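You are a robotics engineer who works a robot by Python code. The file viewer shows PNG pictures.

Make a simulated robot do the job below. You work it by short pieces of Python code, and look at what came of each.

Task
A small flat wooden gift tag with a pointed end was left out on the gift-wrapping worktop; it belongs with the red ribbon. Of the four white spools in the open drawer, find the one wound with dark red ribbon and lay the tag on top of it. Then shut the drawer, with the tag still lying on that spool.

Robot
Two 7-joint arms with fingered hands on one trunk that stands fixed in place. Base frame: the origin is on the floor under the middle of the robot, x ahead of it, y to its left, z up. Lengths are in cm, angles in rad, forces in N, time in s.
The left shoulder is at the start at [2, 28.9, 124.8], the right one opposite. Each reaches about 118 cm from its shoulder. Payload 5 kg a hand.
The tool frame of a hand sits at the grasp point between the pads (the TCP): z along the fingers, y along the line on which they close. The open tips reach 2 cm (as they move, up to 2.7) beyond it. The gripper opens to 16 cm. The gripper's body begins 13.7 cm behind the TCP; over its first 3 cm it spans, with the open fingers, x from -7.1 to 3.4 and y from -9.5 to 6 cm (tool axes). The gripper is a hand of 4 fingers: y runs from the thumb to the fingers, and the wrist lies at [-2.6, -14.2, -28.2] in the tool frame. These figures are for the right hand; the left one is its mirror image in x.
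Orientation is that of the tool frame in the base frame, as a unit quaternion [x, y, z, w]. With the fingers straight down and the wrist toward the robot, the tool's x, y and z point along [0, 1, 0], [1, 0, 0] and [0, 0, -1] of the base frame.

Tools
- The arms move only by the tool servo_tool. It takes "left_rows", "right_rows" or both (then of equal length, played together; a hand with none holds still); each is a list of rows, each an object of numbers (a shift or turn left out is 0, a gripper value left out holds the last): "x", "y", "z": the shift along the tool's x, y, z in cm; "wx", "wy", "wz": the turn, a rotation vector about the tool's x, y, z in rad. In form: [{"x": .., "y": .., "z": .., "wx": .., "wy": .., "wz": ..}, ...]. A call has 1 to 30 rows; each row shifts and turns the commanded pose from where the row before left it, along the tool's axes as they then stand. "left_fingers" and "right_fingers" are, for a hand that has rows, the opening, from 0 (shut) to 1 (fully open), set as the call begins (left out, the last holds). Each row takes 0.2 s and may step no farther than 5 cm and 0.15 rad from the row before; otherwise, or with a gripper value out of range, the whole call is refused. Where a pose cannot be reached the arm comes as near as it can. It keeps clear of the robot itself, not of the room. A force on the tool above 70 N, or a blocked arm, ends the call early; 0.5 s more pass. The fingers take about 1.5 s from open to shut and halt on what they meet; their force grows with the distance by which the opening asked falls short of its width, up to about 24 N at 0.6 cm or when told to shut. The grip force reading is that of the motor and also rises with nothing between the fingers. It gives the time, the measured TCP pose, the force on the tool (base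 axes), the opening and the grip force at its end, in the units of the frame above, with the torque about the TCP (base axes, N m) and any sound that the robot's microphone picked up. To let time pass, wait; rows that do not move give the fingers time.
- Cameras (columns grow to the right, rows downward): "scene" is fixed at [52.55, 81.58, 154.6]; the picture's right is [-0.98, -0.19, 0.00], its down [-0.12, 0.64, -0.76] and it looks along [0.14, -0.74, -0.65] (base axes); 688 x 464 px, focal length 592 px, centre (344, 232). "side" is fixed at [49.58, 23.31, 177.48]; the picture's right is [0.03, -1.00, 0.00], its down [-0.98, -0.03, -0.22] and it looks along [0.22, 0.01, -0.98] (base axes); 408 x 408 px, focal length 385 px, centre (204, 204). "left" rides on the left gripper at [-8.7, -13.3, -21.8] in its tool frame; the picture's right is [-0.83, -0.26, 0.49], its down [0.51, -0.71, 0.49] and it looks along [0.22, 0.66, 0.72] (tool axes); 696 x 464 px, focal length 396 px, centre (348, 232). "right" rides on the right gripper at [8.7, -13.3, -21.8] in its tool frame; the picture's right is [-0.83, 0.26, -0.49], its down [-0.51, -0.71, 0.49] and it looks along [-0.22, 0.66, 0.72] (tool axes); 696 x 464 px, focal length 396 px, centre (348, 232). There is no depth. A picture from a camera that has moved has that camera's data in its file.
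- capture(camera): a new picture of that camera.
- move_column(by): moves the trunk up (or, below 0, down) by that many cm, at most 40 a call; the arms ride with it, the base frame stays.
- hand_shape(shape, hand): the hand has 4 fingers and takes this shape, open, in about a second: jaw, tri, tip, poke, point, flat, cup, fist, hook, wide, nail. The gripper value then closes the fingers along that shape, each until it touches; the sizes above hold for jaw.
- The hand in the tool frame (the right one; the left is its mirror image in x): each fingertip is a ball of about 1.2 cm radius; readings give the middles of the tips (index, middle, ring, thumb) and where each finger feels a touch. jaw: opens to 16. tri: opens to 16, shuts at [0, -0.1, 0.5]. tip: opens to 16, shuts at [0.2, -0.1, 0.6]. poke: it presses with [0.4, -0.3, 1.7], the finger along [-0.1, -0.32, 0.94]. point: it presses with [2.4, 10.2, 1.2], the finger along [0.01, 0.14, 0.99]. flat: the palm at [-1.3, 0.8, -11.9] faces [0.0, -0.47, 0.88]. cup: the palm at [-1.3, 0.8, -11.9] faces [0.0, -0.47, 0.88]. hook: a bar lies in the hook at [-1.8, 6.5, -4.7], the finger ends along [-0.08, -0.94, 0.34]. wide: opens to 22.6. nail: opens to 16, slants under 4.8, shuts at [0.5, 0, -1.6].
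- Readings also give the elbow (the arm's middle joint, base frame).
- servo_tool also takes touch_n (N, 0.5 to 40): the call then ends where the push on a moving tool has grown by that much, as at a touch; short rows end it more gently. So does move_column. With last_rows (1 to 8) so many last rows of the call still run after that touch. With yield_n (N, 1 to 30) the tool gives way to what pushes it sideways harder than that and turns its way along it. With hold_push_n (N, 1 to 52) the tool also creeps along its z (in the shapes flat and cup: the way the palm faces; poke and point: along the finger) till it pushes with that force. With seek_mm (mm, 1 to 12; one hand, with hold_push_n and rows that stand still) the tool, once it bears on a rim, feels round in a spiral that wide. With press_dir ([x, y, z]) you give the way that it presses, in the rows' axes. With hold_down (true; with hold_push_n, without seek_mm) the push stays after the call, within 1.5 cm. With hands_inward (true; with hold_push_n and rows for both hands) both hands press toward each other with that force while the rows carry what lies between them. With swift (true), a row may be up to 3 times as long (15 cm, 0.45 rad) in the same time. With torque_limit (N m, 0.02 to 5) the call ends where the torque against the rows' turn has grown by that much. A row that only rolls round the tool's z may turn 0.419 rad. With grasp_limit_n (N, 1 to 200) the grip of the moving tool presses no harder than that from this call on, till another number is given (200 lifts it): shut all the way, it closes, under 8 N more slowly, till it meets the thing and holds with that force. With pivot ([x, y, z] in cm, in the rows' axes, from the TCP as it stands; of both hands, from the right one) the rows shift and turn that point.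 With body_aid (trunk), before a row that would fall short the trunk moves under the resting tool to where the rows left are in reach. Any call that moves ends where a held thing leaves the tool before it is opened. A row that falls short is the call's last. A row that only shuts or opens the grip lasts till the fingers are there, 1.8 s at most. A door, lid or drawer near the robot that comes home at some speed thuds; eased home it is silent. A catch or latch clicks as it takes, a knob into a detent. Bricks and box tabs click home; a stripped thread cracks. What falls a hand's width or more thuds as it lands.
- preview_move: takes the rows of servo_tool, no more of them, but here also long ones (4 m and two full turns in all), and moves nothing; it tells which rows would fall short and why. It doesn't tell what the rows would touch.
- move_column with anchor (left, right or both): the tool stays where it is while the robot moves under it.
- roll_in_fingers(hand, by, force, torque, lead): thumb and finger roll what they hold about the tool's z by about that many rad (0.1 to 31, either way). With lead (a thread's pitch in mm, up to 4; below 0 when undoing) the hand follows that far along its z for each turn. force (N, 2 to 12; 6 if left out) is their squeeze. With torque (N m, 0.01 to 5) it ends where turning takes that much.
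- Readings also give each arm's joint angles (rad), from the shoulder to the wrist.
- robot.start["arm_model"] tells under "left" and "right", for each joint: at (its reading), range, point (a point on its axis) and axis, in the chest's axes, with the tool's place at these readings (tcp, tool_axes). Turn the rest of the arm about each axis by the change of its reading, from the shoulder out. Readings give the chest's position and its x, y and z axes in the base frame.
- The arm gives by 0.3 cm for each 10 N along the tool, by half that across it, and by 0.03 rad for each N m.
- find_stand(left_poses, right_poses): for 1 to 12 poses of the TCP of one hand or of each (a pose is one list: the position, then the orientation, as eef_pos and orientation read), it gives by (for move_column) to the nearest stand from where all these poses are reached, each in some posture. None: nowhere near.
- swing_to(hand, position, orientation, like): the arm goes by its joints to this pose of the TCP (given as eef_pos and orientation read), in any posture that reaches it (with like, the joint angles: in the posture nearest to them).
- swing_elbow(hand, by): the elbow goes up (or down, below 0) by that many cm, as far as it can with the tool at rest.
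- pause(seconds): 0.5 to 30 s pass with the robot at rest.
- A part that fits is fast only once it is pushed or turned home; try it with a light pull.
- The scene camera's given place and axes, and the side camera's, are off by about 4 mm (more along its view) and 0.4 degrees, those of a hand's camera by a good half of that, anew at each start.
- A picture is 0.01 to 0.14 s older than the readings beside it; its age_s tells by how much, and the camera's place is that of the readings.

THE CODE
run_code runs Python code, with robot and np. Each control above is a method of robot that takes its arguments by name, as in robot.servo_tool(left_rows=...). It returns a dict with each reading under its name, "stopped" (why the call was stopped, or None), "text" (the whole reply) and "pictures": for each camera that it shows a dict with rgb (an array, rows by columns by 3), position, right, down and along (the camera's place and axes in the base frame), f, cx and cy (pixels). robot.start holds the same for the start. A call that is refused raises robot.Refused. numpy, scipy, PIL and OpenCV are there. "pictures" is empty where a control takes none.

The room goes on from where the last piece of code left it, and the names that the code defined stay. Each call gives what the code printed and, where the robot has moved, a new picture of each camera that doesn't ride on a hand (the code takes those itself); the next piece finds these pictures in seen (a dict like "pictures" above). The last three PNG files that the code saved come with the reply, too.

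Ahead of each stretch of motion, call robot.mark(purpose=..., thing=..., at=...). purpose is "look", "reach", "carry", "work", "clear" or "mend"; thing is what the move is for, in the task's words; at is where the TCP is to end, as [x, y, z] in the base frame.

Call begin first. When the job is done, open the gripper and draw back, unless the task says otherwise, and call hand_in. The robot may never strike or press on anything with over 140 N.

Request:
begin()

```text
The code runs in /workdir/runs/start0.
t: 0.0
left_eef_pos: [66.67, 51.61, 109.9]
left_orientation: [0.707, 0.708, -0.002, 0.0]
left_contact_force: [0.9, 0.7, -0.4]
left_torque: [0.0, 0.02, 0.0]
left_grip_width: 15.97
left_finger_force: 0.0
left_shape: jaw
left_fingertips: [[-1.12, 9.11, 0.51], [1.83, 9.2, 0.64], [4.75, 9.36, -0.05], [0.05, -9.27, 0.37]]
left_joint angles: [2.84, 0.483, -0.209, 1.857, -0.365, -0.271, -0.164]
left_elbow: [16.92, 50.32, 161.19]
right_eef_pos: [73.55, -1.89, 114.55]
right_orientation: [0.707, 0.707, -0.001, 0.001]
right_contact_force: [-0.2, 1.4, -0.3]
right_torque: [0.01, -0.01, 0.0]
right_grip_width: 15.96
right_finger_force: 0.1
right_shape: jaw
right_fingertips: [[1.1, 9.17, 0.5], [-1.93, 9.18, 0.66], [-4.75, 9.31, -0.01], [0.01, -9.3, 0.34]]
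right_joint angles: [2.365, 0.234, 0.918, 1.632, 1.698, 0.948, -1.831]
right_elbow: [34.39, -36.59, 155.07]
trunk travel left (down, up): [-25.0, 44.0]
chest position: [0.93, 0.3, 124.71]
chest axes: [[1.0, 0.0004, -0.0073], [-0.0004, 1.0, -0.0025], [0.0073, 0.0025, 1.0]]
at 0 s; pictures: scene, side
```

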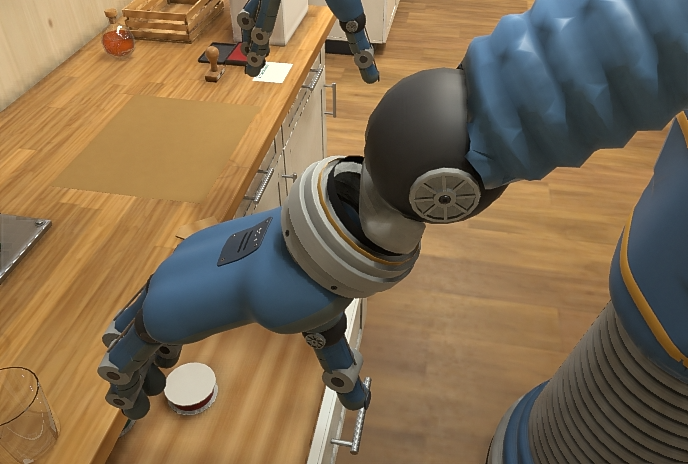

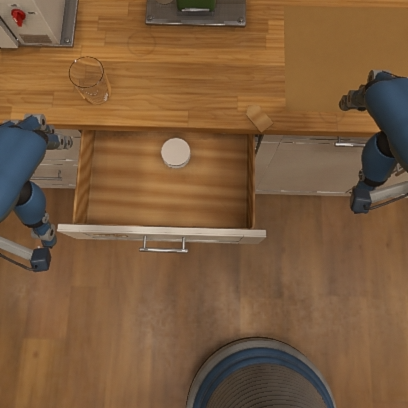

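```python
from PIL import Image
import json
print(robot.start.keys())
P0=robot.start['pictures']
for k,v in P0.items():
    print(k,{a:b for a,b in v.items() if a!='rgb'})
def save(p,name,box=None,s=1):
    im=Image.fromarray(np.asarray(p['rgb']).astype(np.uint8))
    if box: im=im.crop(box)
    if s!=1: im=im.resize((int(im.width*s),int(im.height*s)),Image.LANCZOS)
    im.save(name)
save(P0['side'],'side0.png',(40,40,310,280),4)
L0=robot.capture(camera='left'); R0=robot.capture(camera='right')
print(L0['text'])
L0=L0['pictures']['left'];R0=R0['pictures']['right']
for v in (L0,R0): print({a:b for a,b in v.items() if a!='rgb'})
save(L0,'L0.png',s=1.5);save(R0,'R0.png',s=1.5)
print(json.dumps(robot.start['arm_model']))
```

```text
dict_keys(['stopped', 'text', 't', 'left_eef_pos', 'left_orientation', 'left_contact_force', 'left_torque', 'left_grip_width', 'left_finger_force', 'left_shape', 'left_fingertips', 'left_joint angles', 'left_elbow', 'right_eef_pos', 'right_orientation', 'right_contact_force', 'right_torque', 'right_grip_width', 'right_finger_force', 'right_shape', 'right_fingertips', 'right_joint angles', 'right_elbow', 'trunk travel left (down, up)', 'chest position', 'chest axes', 'pictures', 'arm_model'])
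scene {'position': array([ 52.55,  81.58, 154.6 ]), 'right': array([-0.9819, -0.1895,  0.    ]), 'down': array([-0.1238,  0.6413, -0.7572]), 'along': array([ 0.1435, -0.7435, -0.6532]), 'f': 591.7, 'cx': 344.0, 'cy': 232.0, 'age_s': 0.031}
right {'position': array([ 60.22,   6.89, 136.36]), 'right': array([ 0.261 , -0.8331,  0.4876]), 'down': array([-0.7088, -0.5083, -0.4891]), 'along': array([ 0.6554, -0.218 , -0.7231]), 'f': 396.2, 'cx': 348.0, 'cy': 232.0, 'age_s': 0.031}
left {'position': array([ 53.35,  42.82, 131.71]), 'right': array([-0.2588, -0.8345, -0.4864]), 'down': array([-0.71  ,  0.5057, -0.49  ]), 'along': array([ 0.655 ,  0.2185, -0.7234]), 'f': 396.2, 'cx': 348.0, 'cy': 232.0, 'age_s': 0.026}
side {'position': array([ 49.58,  23.31, 177.48]), 'right': array([ 0.0282, -0.9996,  0.    ]), 'down': array([-0.976 , -0.0276, -0.216 ]), 'along': array([ 0.2159,  0.0061, -0.9764]), 'f': 384.6, 'cx': 204.0, 'cy': 204.0, 'age_s': 0.032}
taken
{'position': array([ 53.35,  42.82, 131.71]), 'right': array([-0.2588, -0.8345, -0.4864]), 'down': array([-0.71  ,  0.5057, -0.49  ]), 'along': array([ 0.655 ,  0.2185, -0.7234]), 'f': 396.2, 'cx': 348.0, 'cy': 232.0, 'age_s': 0.026}
{'position': array([ 60.22,   6.89, 136.36]), 'right': array([ 0.261 , -0.8331,  0.4876]), 'down': array([-0.7088, -0.5083, -0.4891]), 'along': array([ 0.6554, -0.218 , -0.7231]), 'f': 396.2, 'cx': 348.0, 'cy': 232.0, 'age_s': 0.031}
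{"left": {"at": [2.84, 0.48398, -0.20926, 1.85738, -0.36495, -0.27018, -0.16389], "range": [[-1.15192, 2.96706], [-0.40143, 2.56563], [-2.56563, 2.56563], [0.03491, 2.51327], [-2.86234, 2.86234], [-2.00713, 2.00713], [-3.00197, 3.00197]], "point": [[1.08, 20.51, 0.15], [1.08, 28.59, 0.17], [4.53, 34.8, 11.55], [15.71, 49.94, 36.81], [28.0, 52.28, 31.33], [50.41, 53.58, 14.48], [53.78, 53.6, 10.13]], "axis": [[0.0, -1.0, -0.0025], [-0.957, -0.0008, 0.29], [-0.2567, -0.4632, -0.8482], [-0.3309, 0.8667, -0.3732], [-0.7985, -0.0464, 0.6002], [0.1296, -0.9869, 0.0961], [-0.6126, -0.0034, 0.7904]], "slides": [false, false, false, false, false, false, false], "tcp": [65.04, 51.06, -13.53], "tool_axes": [[-0.0007, 1.0, 0.0039], [0.9999, 0.0006, 0.0135], [0.0135, 0.0039, -0.9999]]}, "right": {"at": [2.36475, 0.23422, 0.91752, 1.63206, 1.69751, 0.94719, -1.83085], "range": [[-1.15192, 2.96706], [-0.40143, 2.56563], [-2.56563, 2.56563], [0.03491, 2.51327], [-2.86234, 2.86234], [-2.00713, 2.00713], [-3.00197, 3.00197]], "point": [[1.09, -21.14, 0.05], [1.09, -29.22, 0.03], [10.16, -32.36, 9.39], [33.31, -37.01, 30.25], [42.66, -27.27, 28.23], [57.32, -5.2, 18.95], [60.69, -5.18, 14.6]], "axis": [[0.0, -1.0, -0.0025], [0.7183, 0.0018, -0.6958], [0.6768, -0.2339, 0.6981], [-0.4723, 0.5895, 0.6554], [0.5222, 0.7861, -0.3307], [-0.7641, 0.259, -0.5909], [0.6125, 0.0034, -0.7905]], "slides": [false, false, false, false, false, false, false], "tcp": [71.94, -2.44, -9.04], "tool_axes": [[-0.0006, 1.0, 0.0039], [0.9999, 0.0005, 0.0134], [0.0134, 0.0039, -0.9999]]}}
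at 0 s; pictures: side0.png, L0.png, R0.png
```

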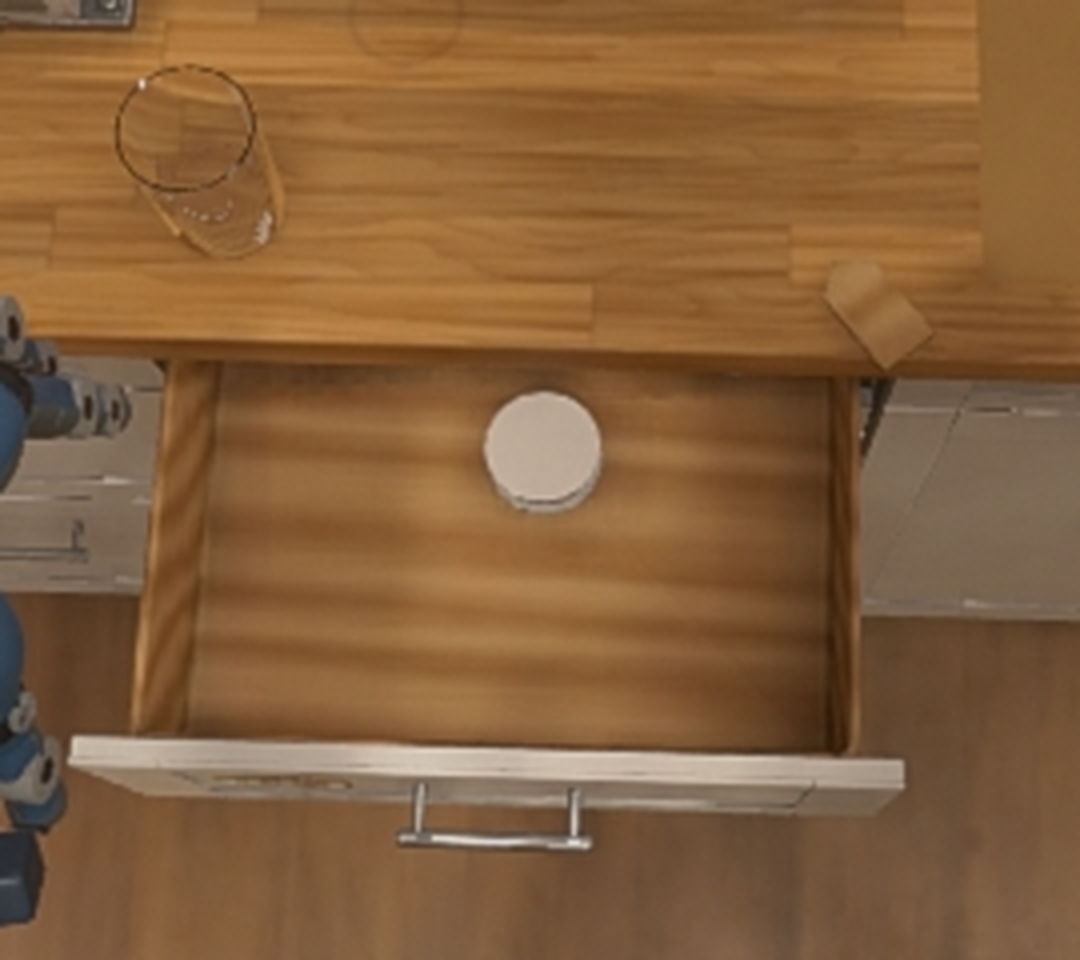

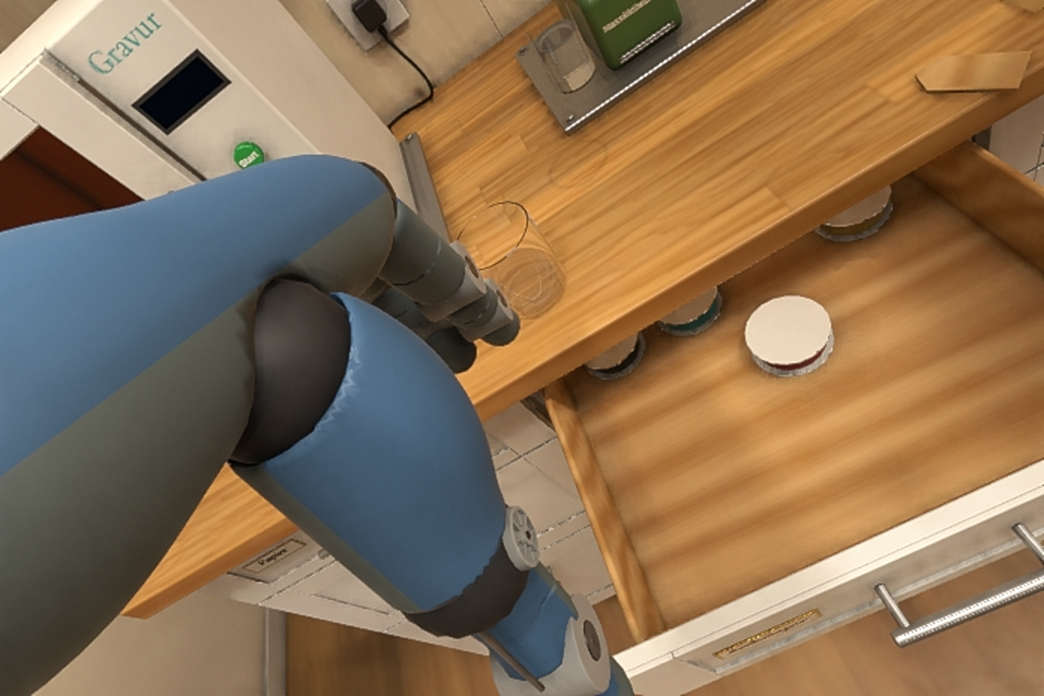

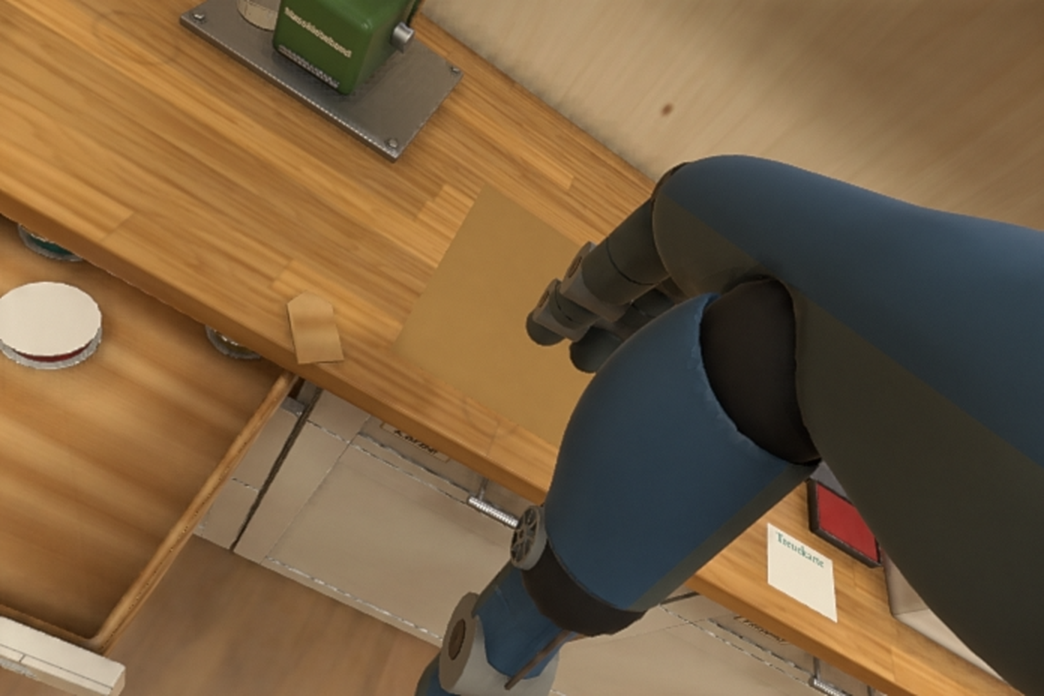

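```python
save(L0,'a.png',(370,110,620,270),5)
save(R0,'b.png',(170,175,250,260),12)
save(L0,'c.png',(596,15,696,80),12)
```

```text
at 0 s; pictures: a.png, b.png, c.png
```

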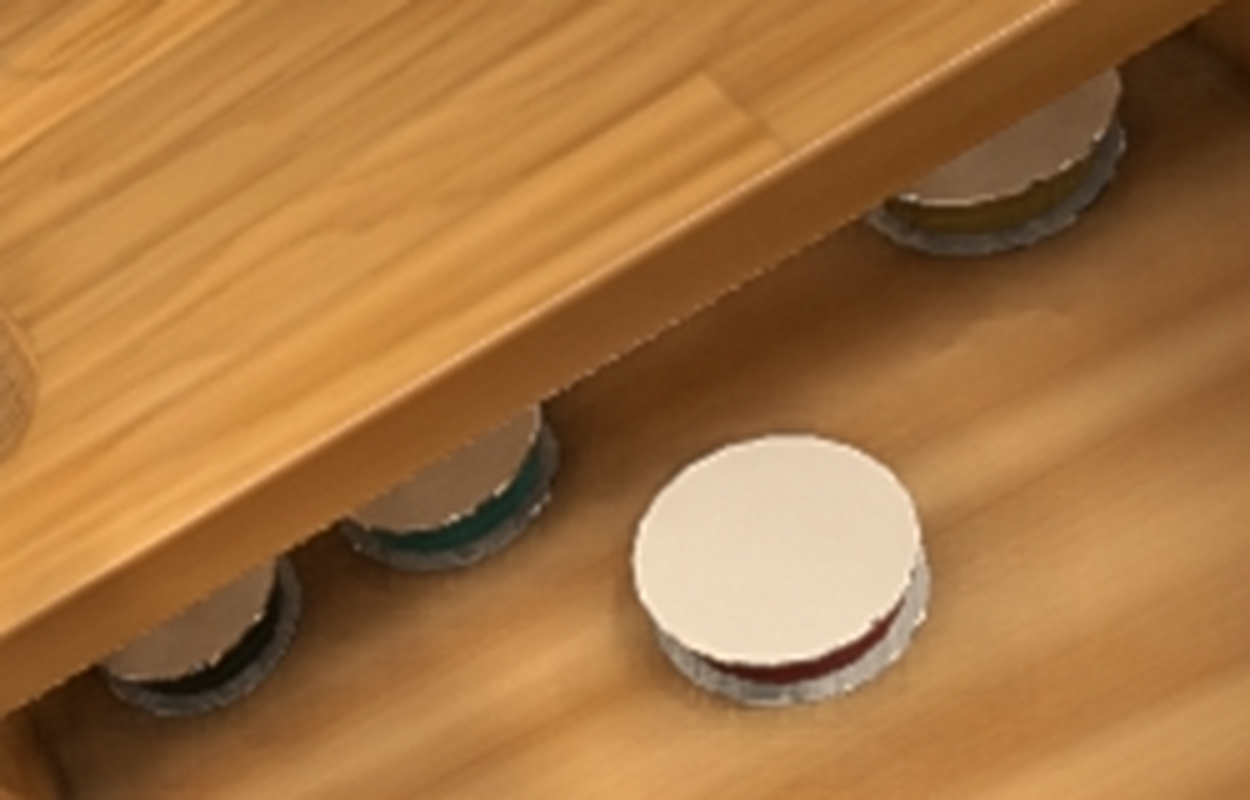

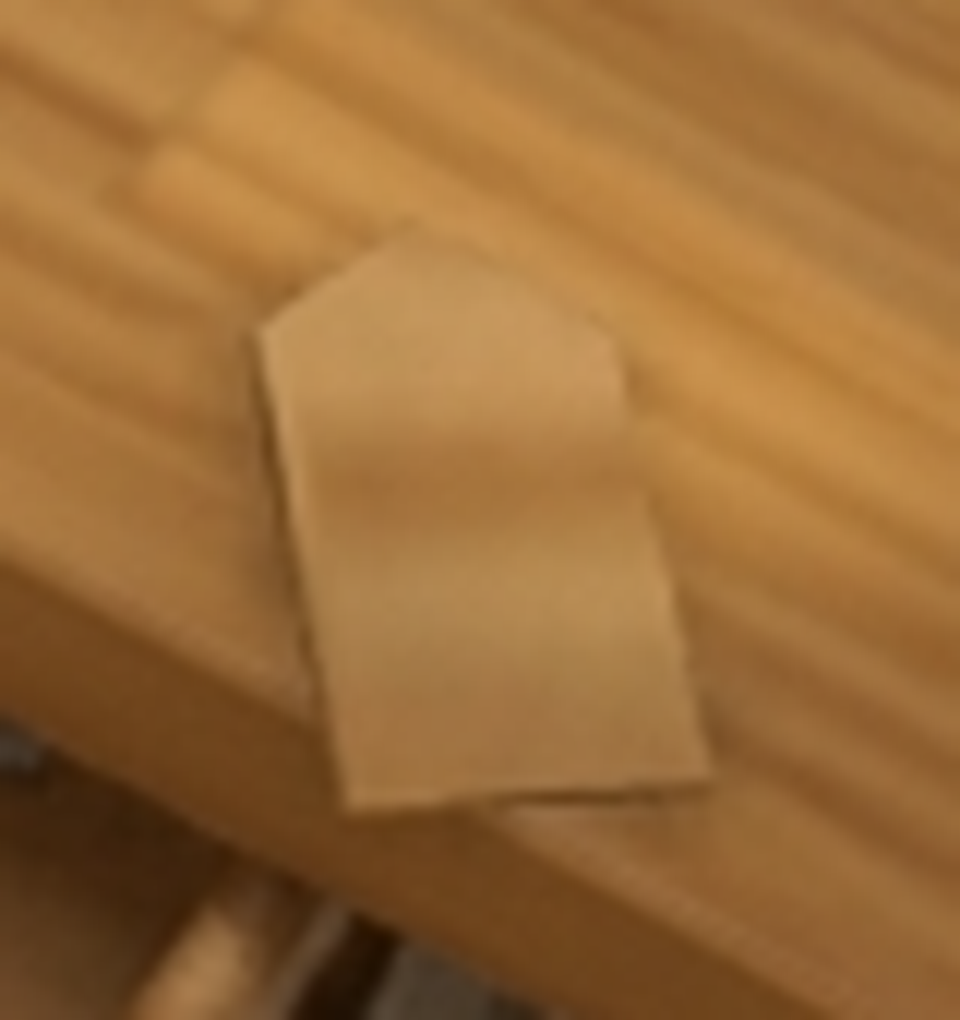

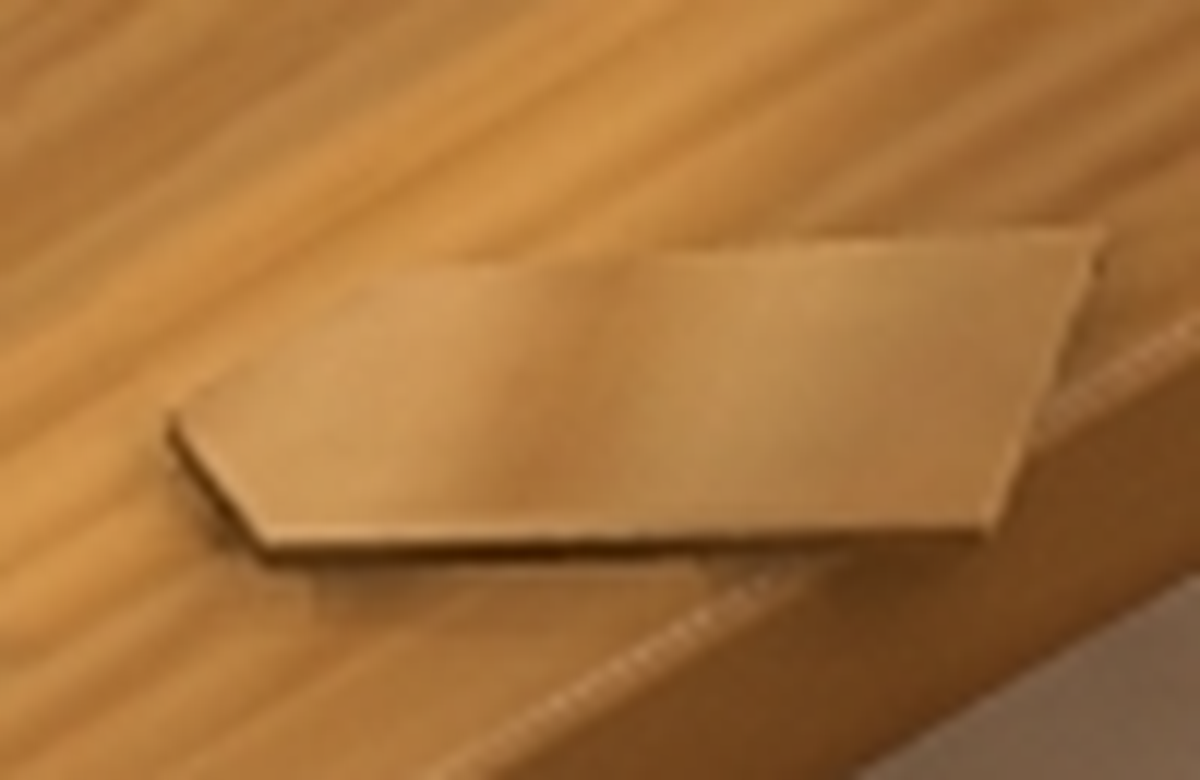

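```python
S0=P0['side'];C0=P0['scene']
def ray(p,u,v):
    d=np.array(p['along'])+(u-p['cx'])/p['f']*np.array(p['right'])+(v-p['cy'])/p['f']*np.array(p['down'])
    return np.array(p['position'],float),d/np.linalg.norm(d)
def tri(*obs):
    A=np.zeros((3,3));b=np.zeros(3)
    for p,u,v in obs:
        o,d=ray(p,u,v);M=np.eye(3)-np.outer(d,d);A+=M;b+=M@o
    X=np.linalg.solve(A,b)
    return X.round(2),[round(float(np.linalg.norm(np.cross(X-ray(p,u,v)[0],ray(p,u,v)[1]))),2) for p,u,v in obs]
def onz(p,u,v,z):
    o,d=ray(p,u,v);return (o+d*(z-o[2])/d[2]).round(2)
def proj(p,X):
    d=np.array(X)-p['position'];z=d@p['along']
    return np.array([p['cx']+p['f']*(d@p['right'])/z,p['cy']+p['f']*(d@p['down'])/z])
r=lambda x,y:(R0,170+x/12,175+y/12)
l=lambda x,y:(L0,596+x/12,15+y/12)
s=lambda x,y:(S0,40+x/4,40+y/4)
tag={'tip':(r(420,228),l(172,415)),'shL':(r(260,335),l(268,540),s(824,296)),'bL':(r(347,808),l(992,528),s(886,368)),'bR':(r(710,775),l(1105,230),s(932,331)),'shR':(r(612,340),l(385,268),s(878,262))}
for k,o in tag.items(): print(k,tri(*o),tri(*o[:2]))
print('spool',tri((L0,370+778/5,110+550/5),(R0,48/1.5,319/1.5),s(543,447),(C0,190,383)))
save(C0,'a.png',(130,330,400,464),4)
save(R0,'b.png',(0,130,110,260),8)
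save(S0,'c.png',(230,90,290,150),14)
```

```text
tip (array([94.45, 14.04, 90.08]), [0.05, 0.05]) (array([94.45, 14.04, 90.08]), [0.05, 0.05])
shL (array([91.95, 14.52, 90.18]), [0.14, 0.25, 0.37]) (array([92.06, 14.69, 90.15]), [0.07, 0.07])
bL (array([87.36, 10.8 , 90.02]), [0.23, 0.22, 0.43]) (array([87.38, 11.04, 90.07]), [0.03, 0.03])
bR (array([89.79,  7.89, 90.15]), [0.17, 0.15, 0.32]) (array([89.83,  8.05, 90.18]), [0.0, 0.0])
shR (array([94.39, 11.37, 90.1 ]), [0.23, 0.37, 0.54]) (array([94.52, 11.63, 90.09]), [0.12, 0.12])
spool (array([86.57, 32.55, 76.59]), [0.16, 0.22, 0.37, 0.16])
at 0 s; pictures: a.png, b.png, c.png
```

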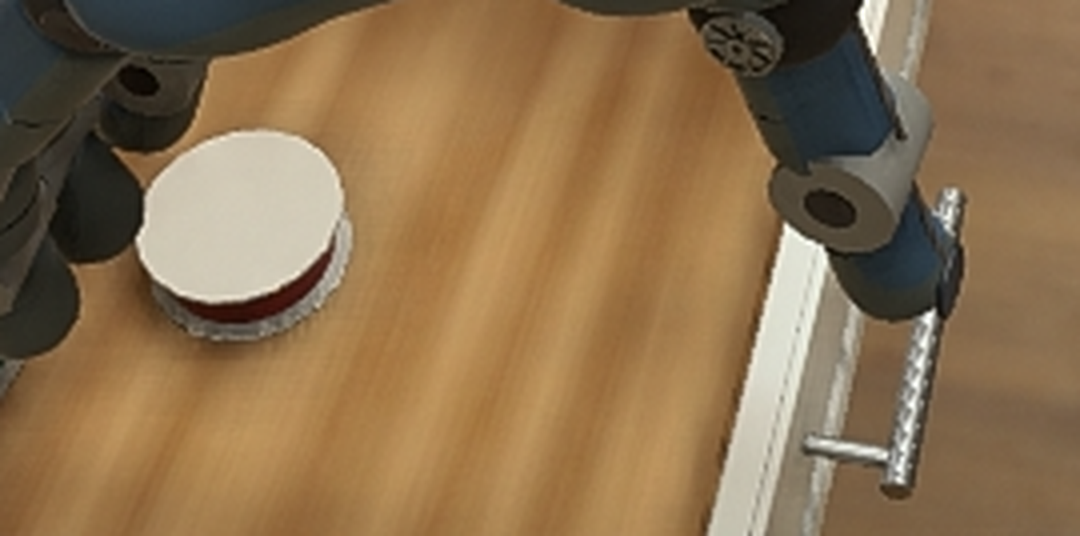

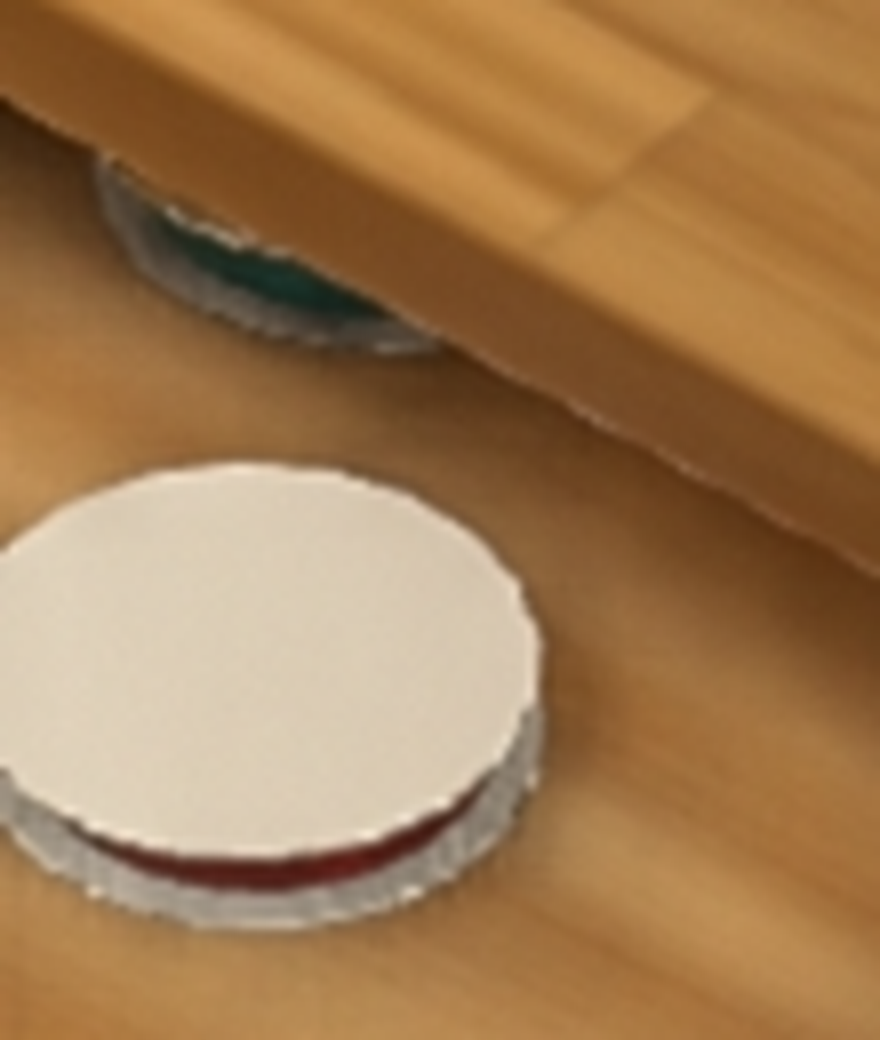

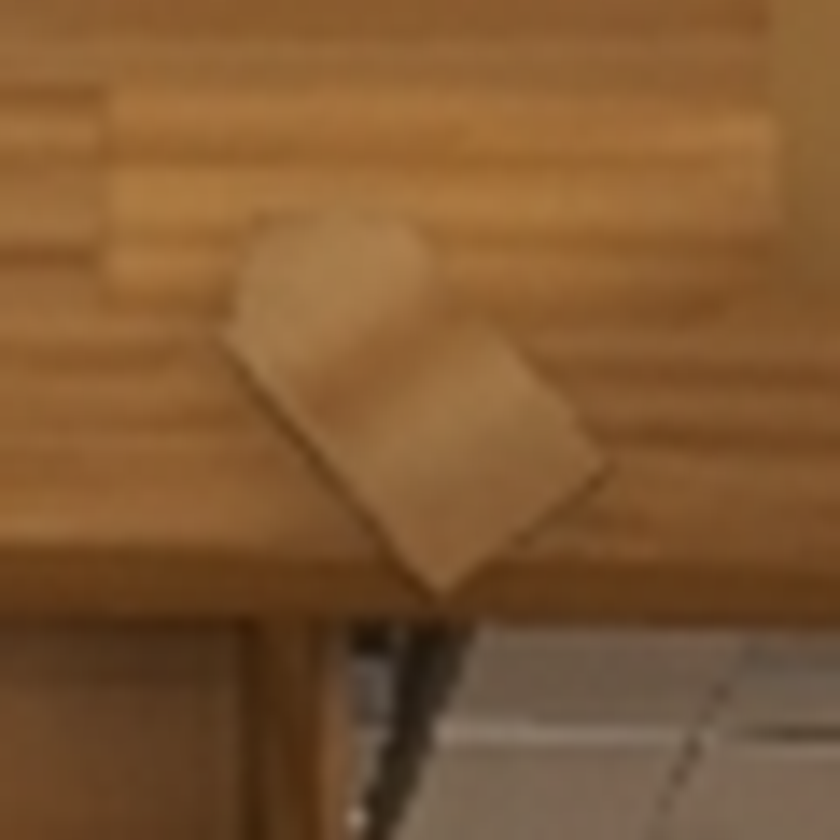

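```python
save(L0,'a.png',(380,290,696,464),4)
save(S0,'b.png',(45,205,280,265),5)
save(R0,'c.png',(0,210,260,464),4)
```

```text
at 0 s; pictures: a.png, b.png, c.png
```

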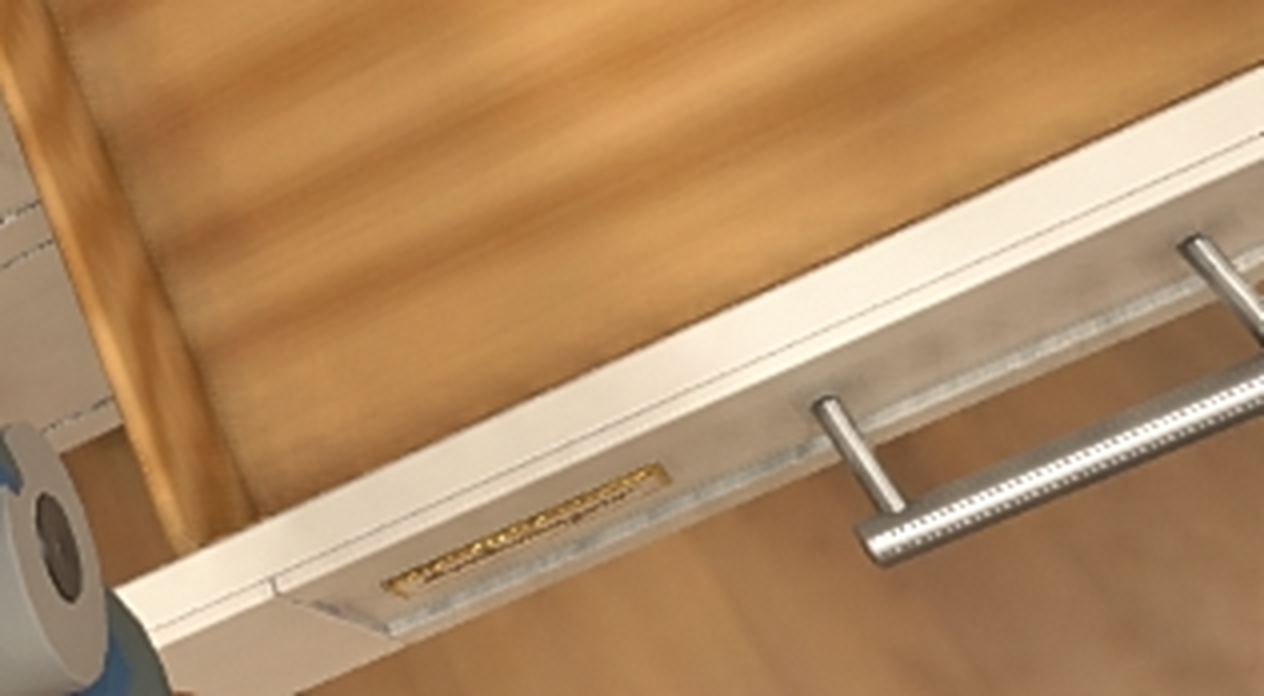

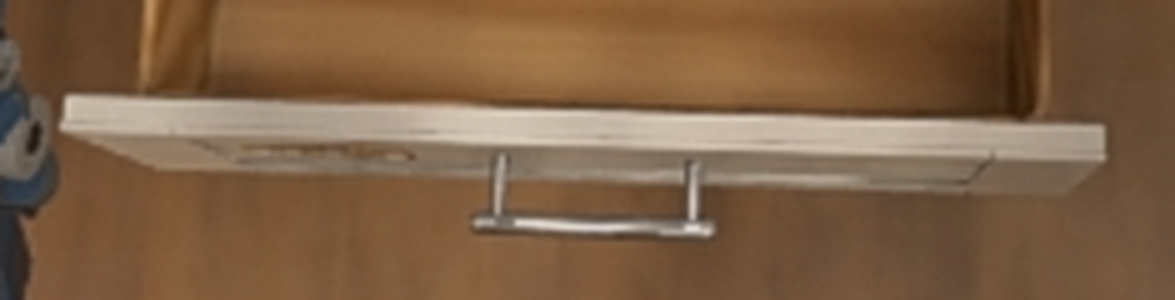

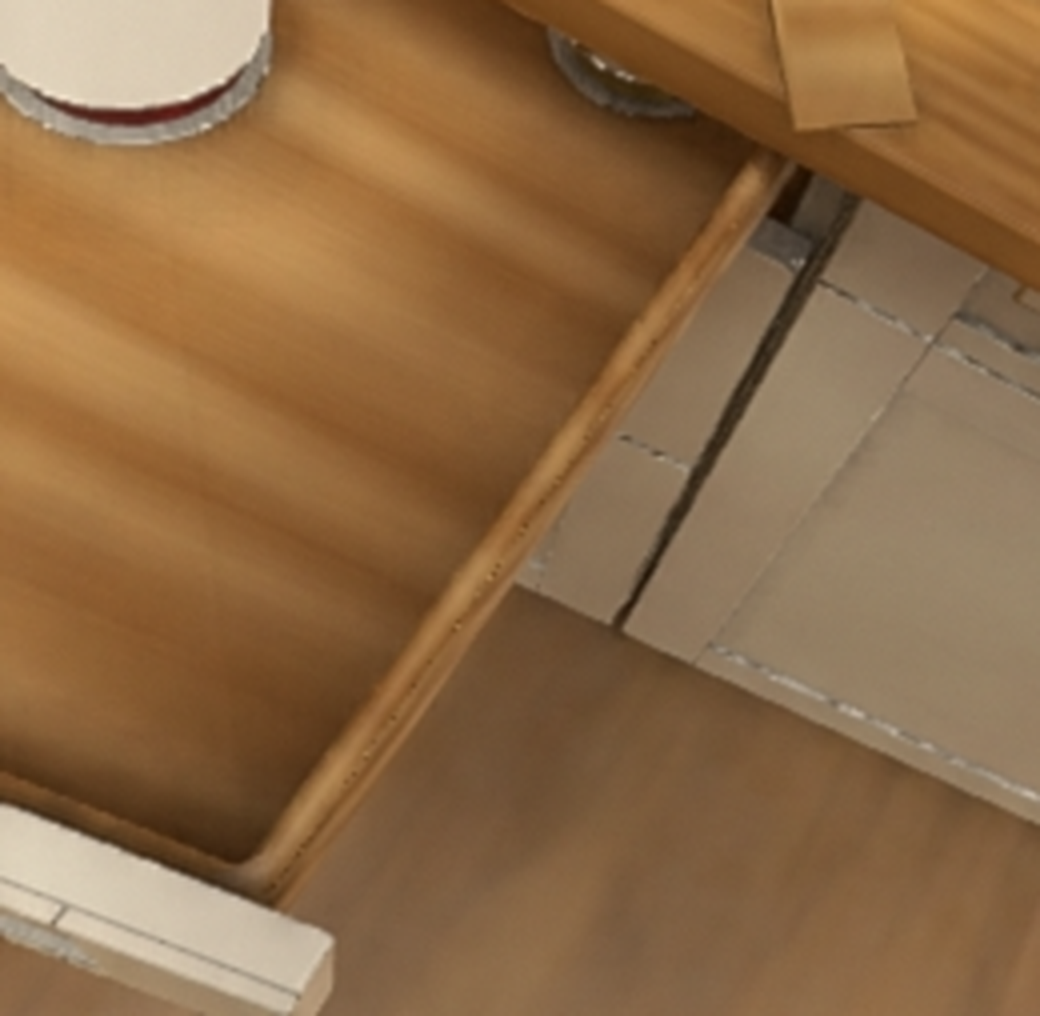

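```python
la=lambda x,y:(L0,380+x/4,290+y/4)
sb=lambda x,y:(S0,45+x/5,205+y/5)
rc=lambda x,y:(R0,x/4,210+y/4)
ca=lambda x,y:(C0,130+x/4,330+y/4)
print('handle left end',tri(la(868,545),sb(472,224),ca(897,488)))
print('left post root',tri(la(824,403),sb(502,157),ca(808,443)))
print('right post root',tri(la(1192,243),sb(692,163)))
print('handle right end',tri(sb(715,229),ca(953,193)))
print('front top right back corner',tri(rc(333,935),sb(1105,126)))
print('front top right front corner',tri(rc(298,1012),sb(1106,159)))
print('front groove left',tri(la(275,590),sb(170,134)))
# worktop edge
for z in (89.7,):
    print('edge L',[onz(L0,370+x/5,110+y/5,z) for x,y in [(0,637),(470,355),(1060,0)]])
    print('edge R',[onz(R0,x/8,130+y/8,z) for x,y in [(40,0),(880,478)]],onz(R0,170+830/12,175+1020/12,z))
    print('edge S',[onz(*s(x,y),z) for x,y in [(100,340),(540,351),(1060,365)]])
for z in (87,86.5,86,85.7):
    print(z,'low edge L',[onz(L0,370+x/5,110+y/5,z) for x,y in [(0,720),(545,400),(1225,0)]],'R',[onz(R0,x/8,130+y/8,z) for x,y in [(0,97),(880,575)]])
# spool outline
for z in (76.6,):
    pts=[onz(L0,370+x/5,110+y/5,z) for x,y in [(634,565),(790,435),(921,535),(770,665),(690,468),(885,470),(870,630),(670,630)]]
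    pts=np.array(pts)[:,:2]
    A=np.c_[2*pts,np.ones(len(pts))];c=np.linalg.lstsq(A,(pts**2).sum(1),rcond=None)[0];print(c[:2],np.sqrt(c[2]+c[0]**2+c[1]**2))
    pts=np.array([onz(R0,x/8,130+y/8,z) for x,y in [(0,552),(245,462),(450,520),(543,660),(470,790),(250,857),(0,770)]])[:,:2]
    A=np.c_[2*pts,np.ones(len(pts))];c=np.linalg.lstsq(A,(pts**2).sum(1),rcond=None)[0];print(c[:2],np.sqrt(c[2]+c[0]**2+c[1]**2))
# wood grain joint on worktop
print('grain',tri((L0,370+708/5,110+75/5),(R0,715/8,130+92/8),s(593,286)))
print('glass',tri((L0,493/1.5,237/1.5),s(186,128)))
```

```text
handle left end (array([59.15, 40.26, 78.56]), [0.27, 0.22, 0.06])
left post root (array([62.6 , 39.06, 78.26]), [0.32, 0.21, 0.13])
right post root (array([62.71, 29.07, 77.85]), [0.21, 0.21])
handle right end (array([59.12, 27.7 , 78.21]), [0.04, 0.04])
front top right back corner (array([63.72,  9.26, 88.16]), [0.28, 0.28])
front top right front corner (array([62.29,  9.03, 86.91]), [0.23, 0.23])
front groove left (array([62.36, 53.86, 85.84]), [0.24, 0.24])
edge L [array([88.36, 52.76, 89.7 ]), array([88.45, 38.06, 89.7 ]), array([88.57, 21.81, 89.7 ])]
edge R [array([88.23, 35.92, 89.7 ]), array([88.02, 23.19, 89.7 ])] [88.15  5.58 89.7 ]
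edge S [array([87.84, 58.44, 89.7 ]), array([87.87, 31.49, 89.7 ]), array([87.85, -0.26, 89.7 ])]
87 low edge L [array([87.92, 54.33, 87.  ]), array([87.98, 36.86, 87.  ]), array([88.07, 18.01, 87.  ])] R [array([88.07, 36.73, 87.  ]), array([88.08, 23.08, 87.  ])]
86.5 low edge L [array([88.3 , 54.46, 86.5 ]), array([88.37, 36.79, 86.5 ]), array([88.46, 17.73, 86.5 ])] R [array([88.35, 37.04, 86.5 ]), array([88.36, 23.25, 86.5 ])]
86 low edge L [array([88.69, 54.59, 86.  ]), array([88.76, 36.72, 86.  ]), array([88.85, 17.45, 86.  ])] R [array([88.63, 37.34, 86.  ]), array([88.65, 23.41, 86.  ])]
85.7 low edge L [array([88.92, 54.67, 85.7 ]), array([88.99, 36.68, 85.7 ]), array([89.08, 17.29, 85.7 ])] R [array([88.8 , 37.52, 85.7 ]), array([88.82, 23.51, 85.7 ])]
[86.85772691 32.72153438] 3.972757259332751
[86.80218726 32.81987116] 4.011878289271964
grain (array([92.29, 28.75, 90.01]), [0.24, 0.2, 0.39])
glass (array([97.26, 51.69, 98.25]), [0.19, 0.19])
at 0 s; pictures: none, as the robot has not moved
```

```python
from scipy.spatial.transform import Rotation as Rot, Slerp
robot.mark(purpose="reach",thing="wooden gift tag",at=[91.2,11.6,91.6])
st=robot.hand_shape(shape='nail',hand='left')
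print(st['text'])
L1=robot.capture(camera='left')['pictures']['left']
C1=robot.capture(camera='scene')['pictures']['scene']
S1=robot.capture(camera='side')['pictures']['side']
save(L1,'a.png',s=1.5);save(C1,'b.png',(60,130,460,464),2.6);save(S1,'c.png',(0,90,110,290),5)
```

```text
t: 0.9
left_eef_pos: [66.65, 51.75, 109.97]
left_orientation: [0.707, 0.708, -0.002, 0.0]
left_contact_force: [0.2, -0.4, -0.1]
left_torque: [0.01, -0.01, 0.04]
left_grip_width: 15.01
left_finger_force: 0.0
left_shape: nail
left_fingertips: [[-0.12, 9.03, 0.41], [1.61, -0.59, -6.68], [4.51, -1.11, -8.46], [0.05, -9.27, 0.37]]
left_joint angles: [2.841, 0.483, -0.211, 1.859, -0.365, -0.271, -0.162]
left_elbow: [17.01, 50.41, 161.27]
right_eef_pos: [73.54, -1.94, 114.55]
right_orientation: [0.707, 0.707, -0.001, 0.001]
right_contact_force: [0.3, 0.0, 0.4]
right_torque: [0.0, 0.01, -0.01]
right_grip_width: 15.96
right_finger_force: 0.1
right_shape: jaw
right_fingertips: [[1.1, 9.17, 0.5], [-1.93, 9.18, 0.66], [-4.75, 9.31, -0.01], [0.01, -9.3, 0.34]]
right_joint angles: [2.363, 0.234, 0.918, 1.63, 1.7, 0.948, -1.834]
right_elbow: [34.39, -36.59, 155.07]
trunk travel left (down, up): [-25.0, 44.0]
chest position: [0.89, 0.29, 124.71]
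chest axes: [[1.0, 0.0, -0.0072], [0.0, 1.0, -0.0025], [0.0072, 0.0025, 1.0]]
at 2 s; pictures: scene, side, a.png, b.png, c.png
```

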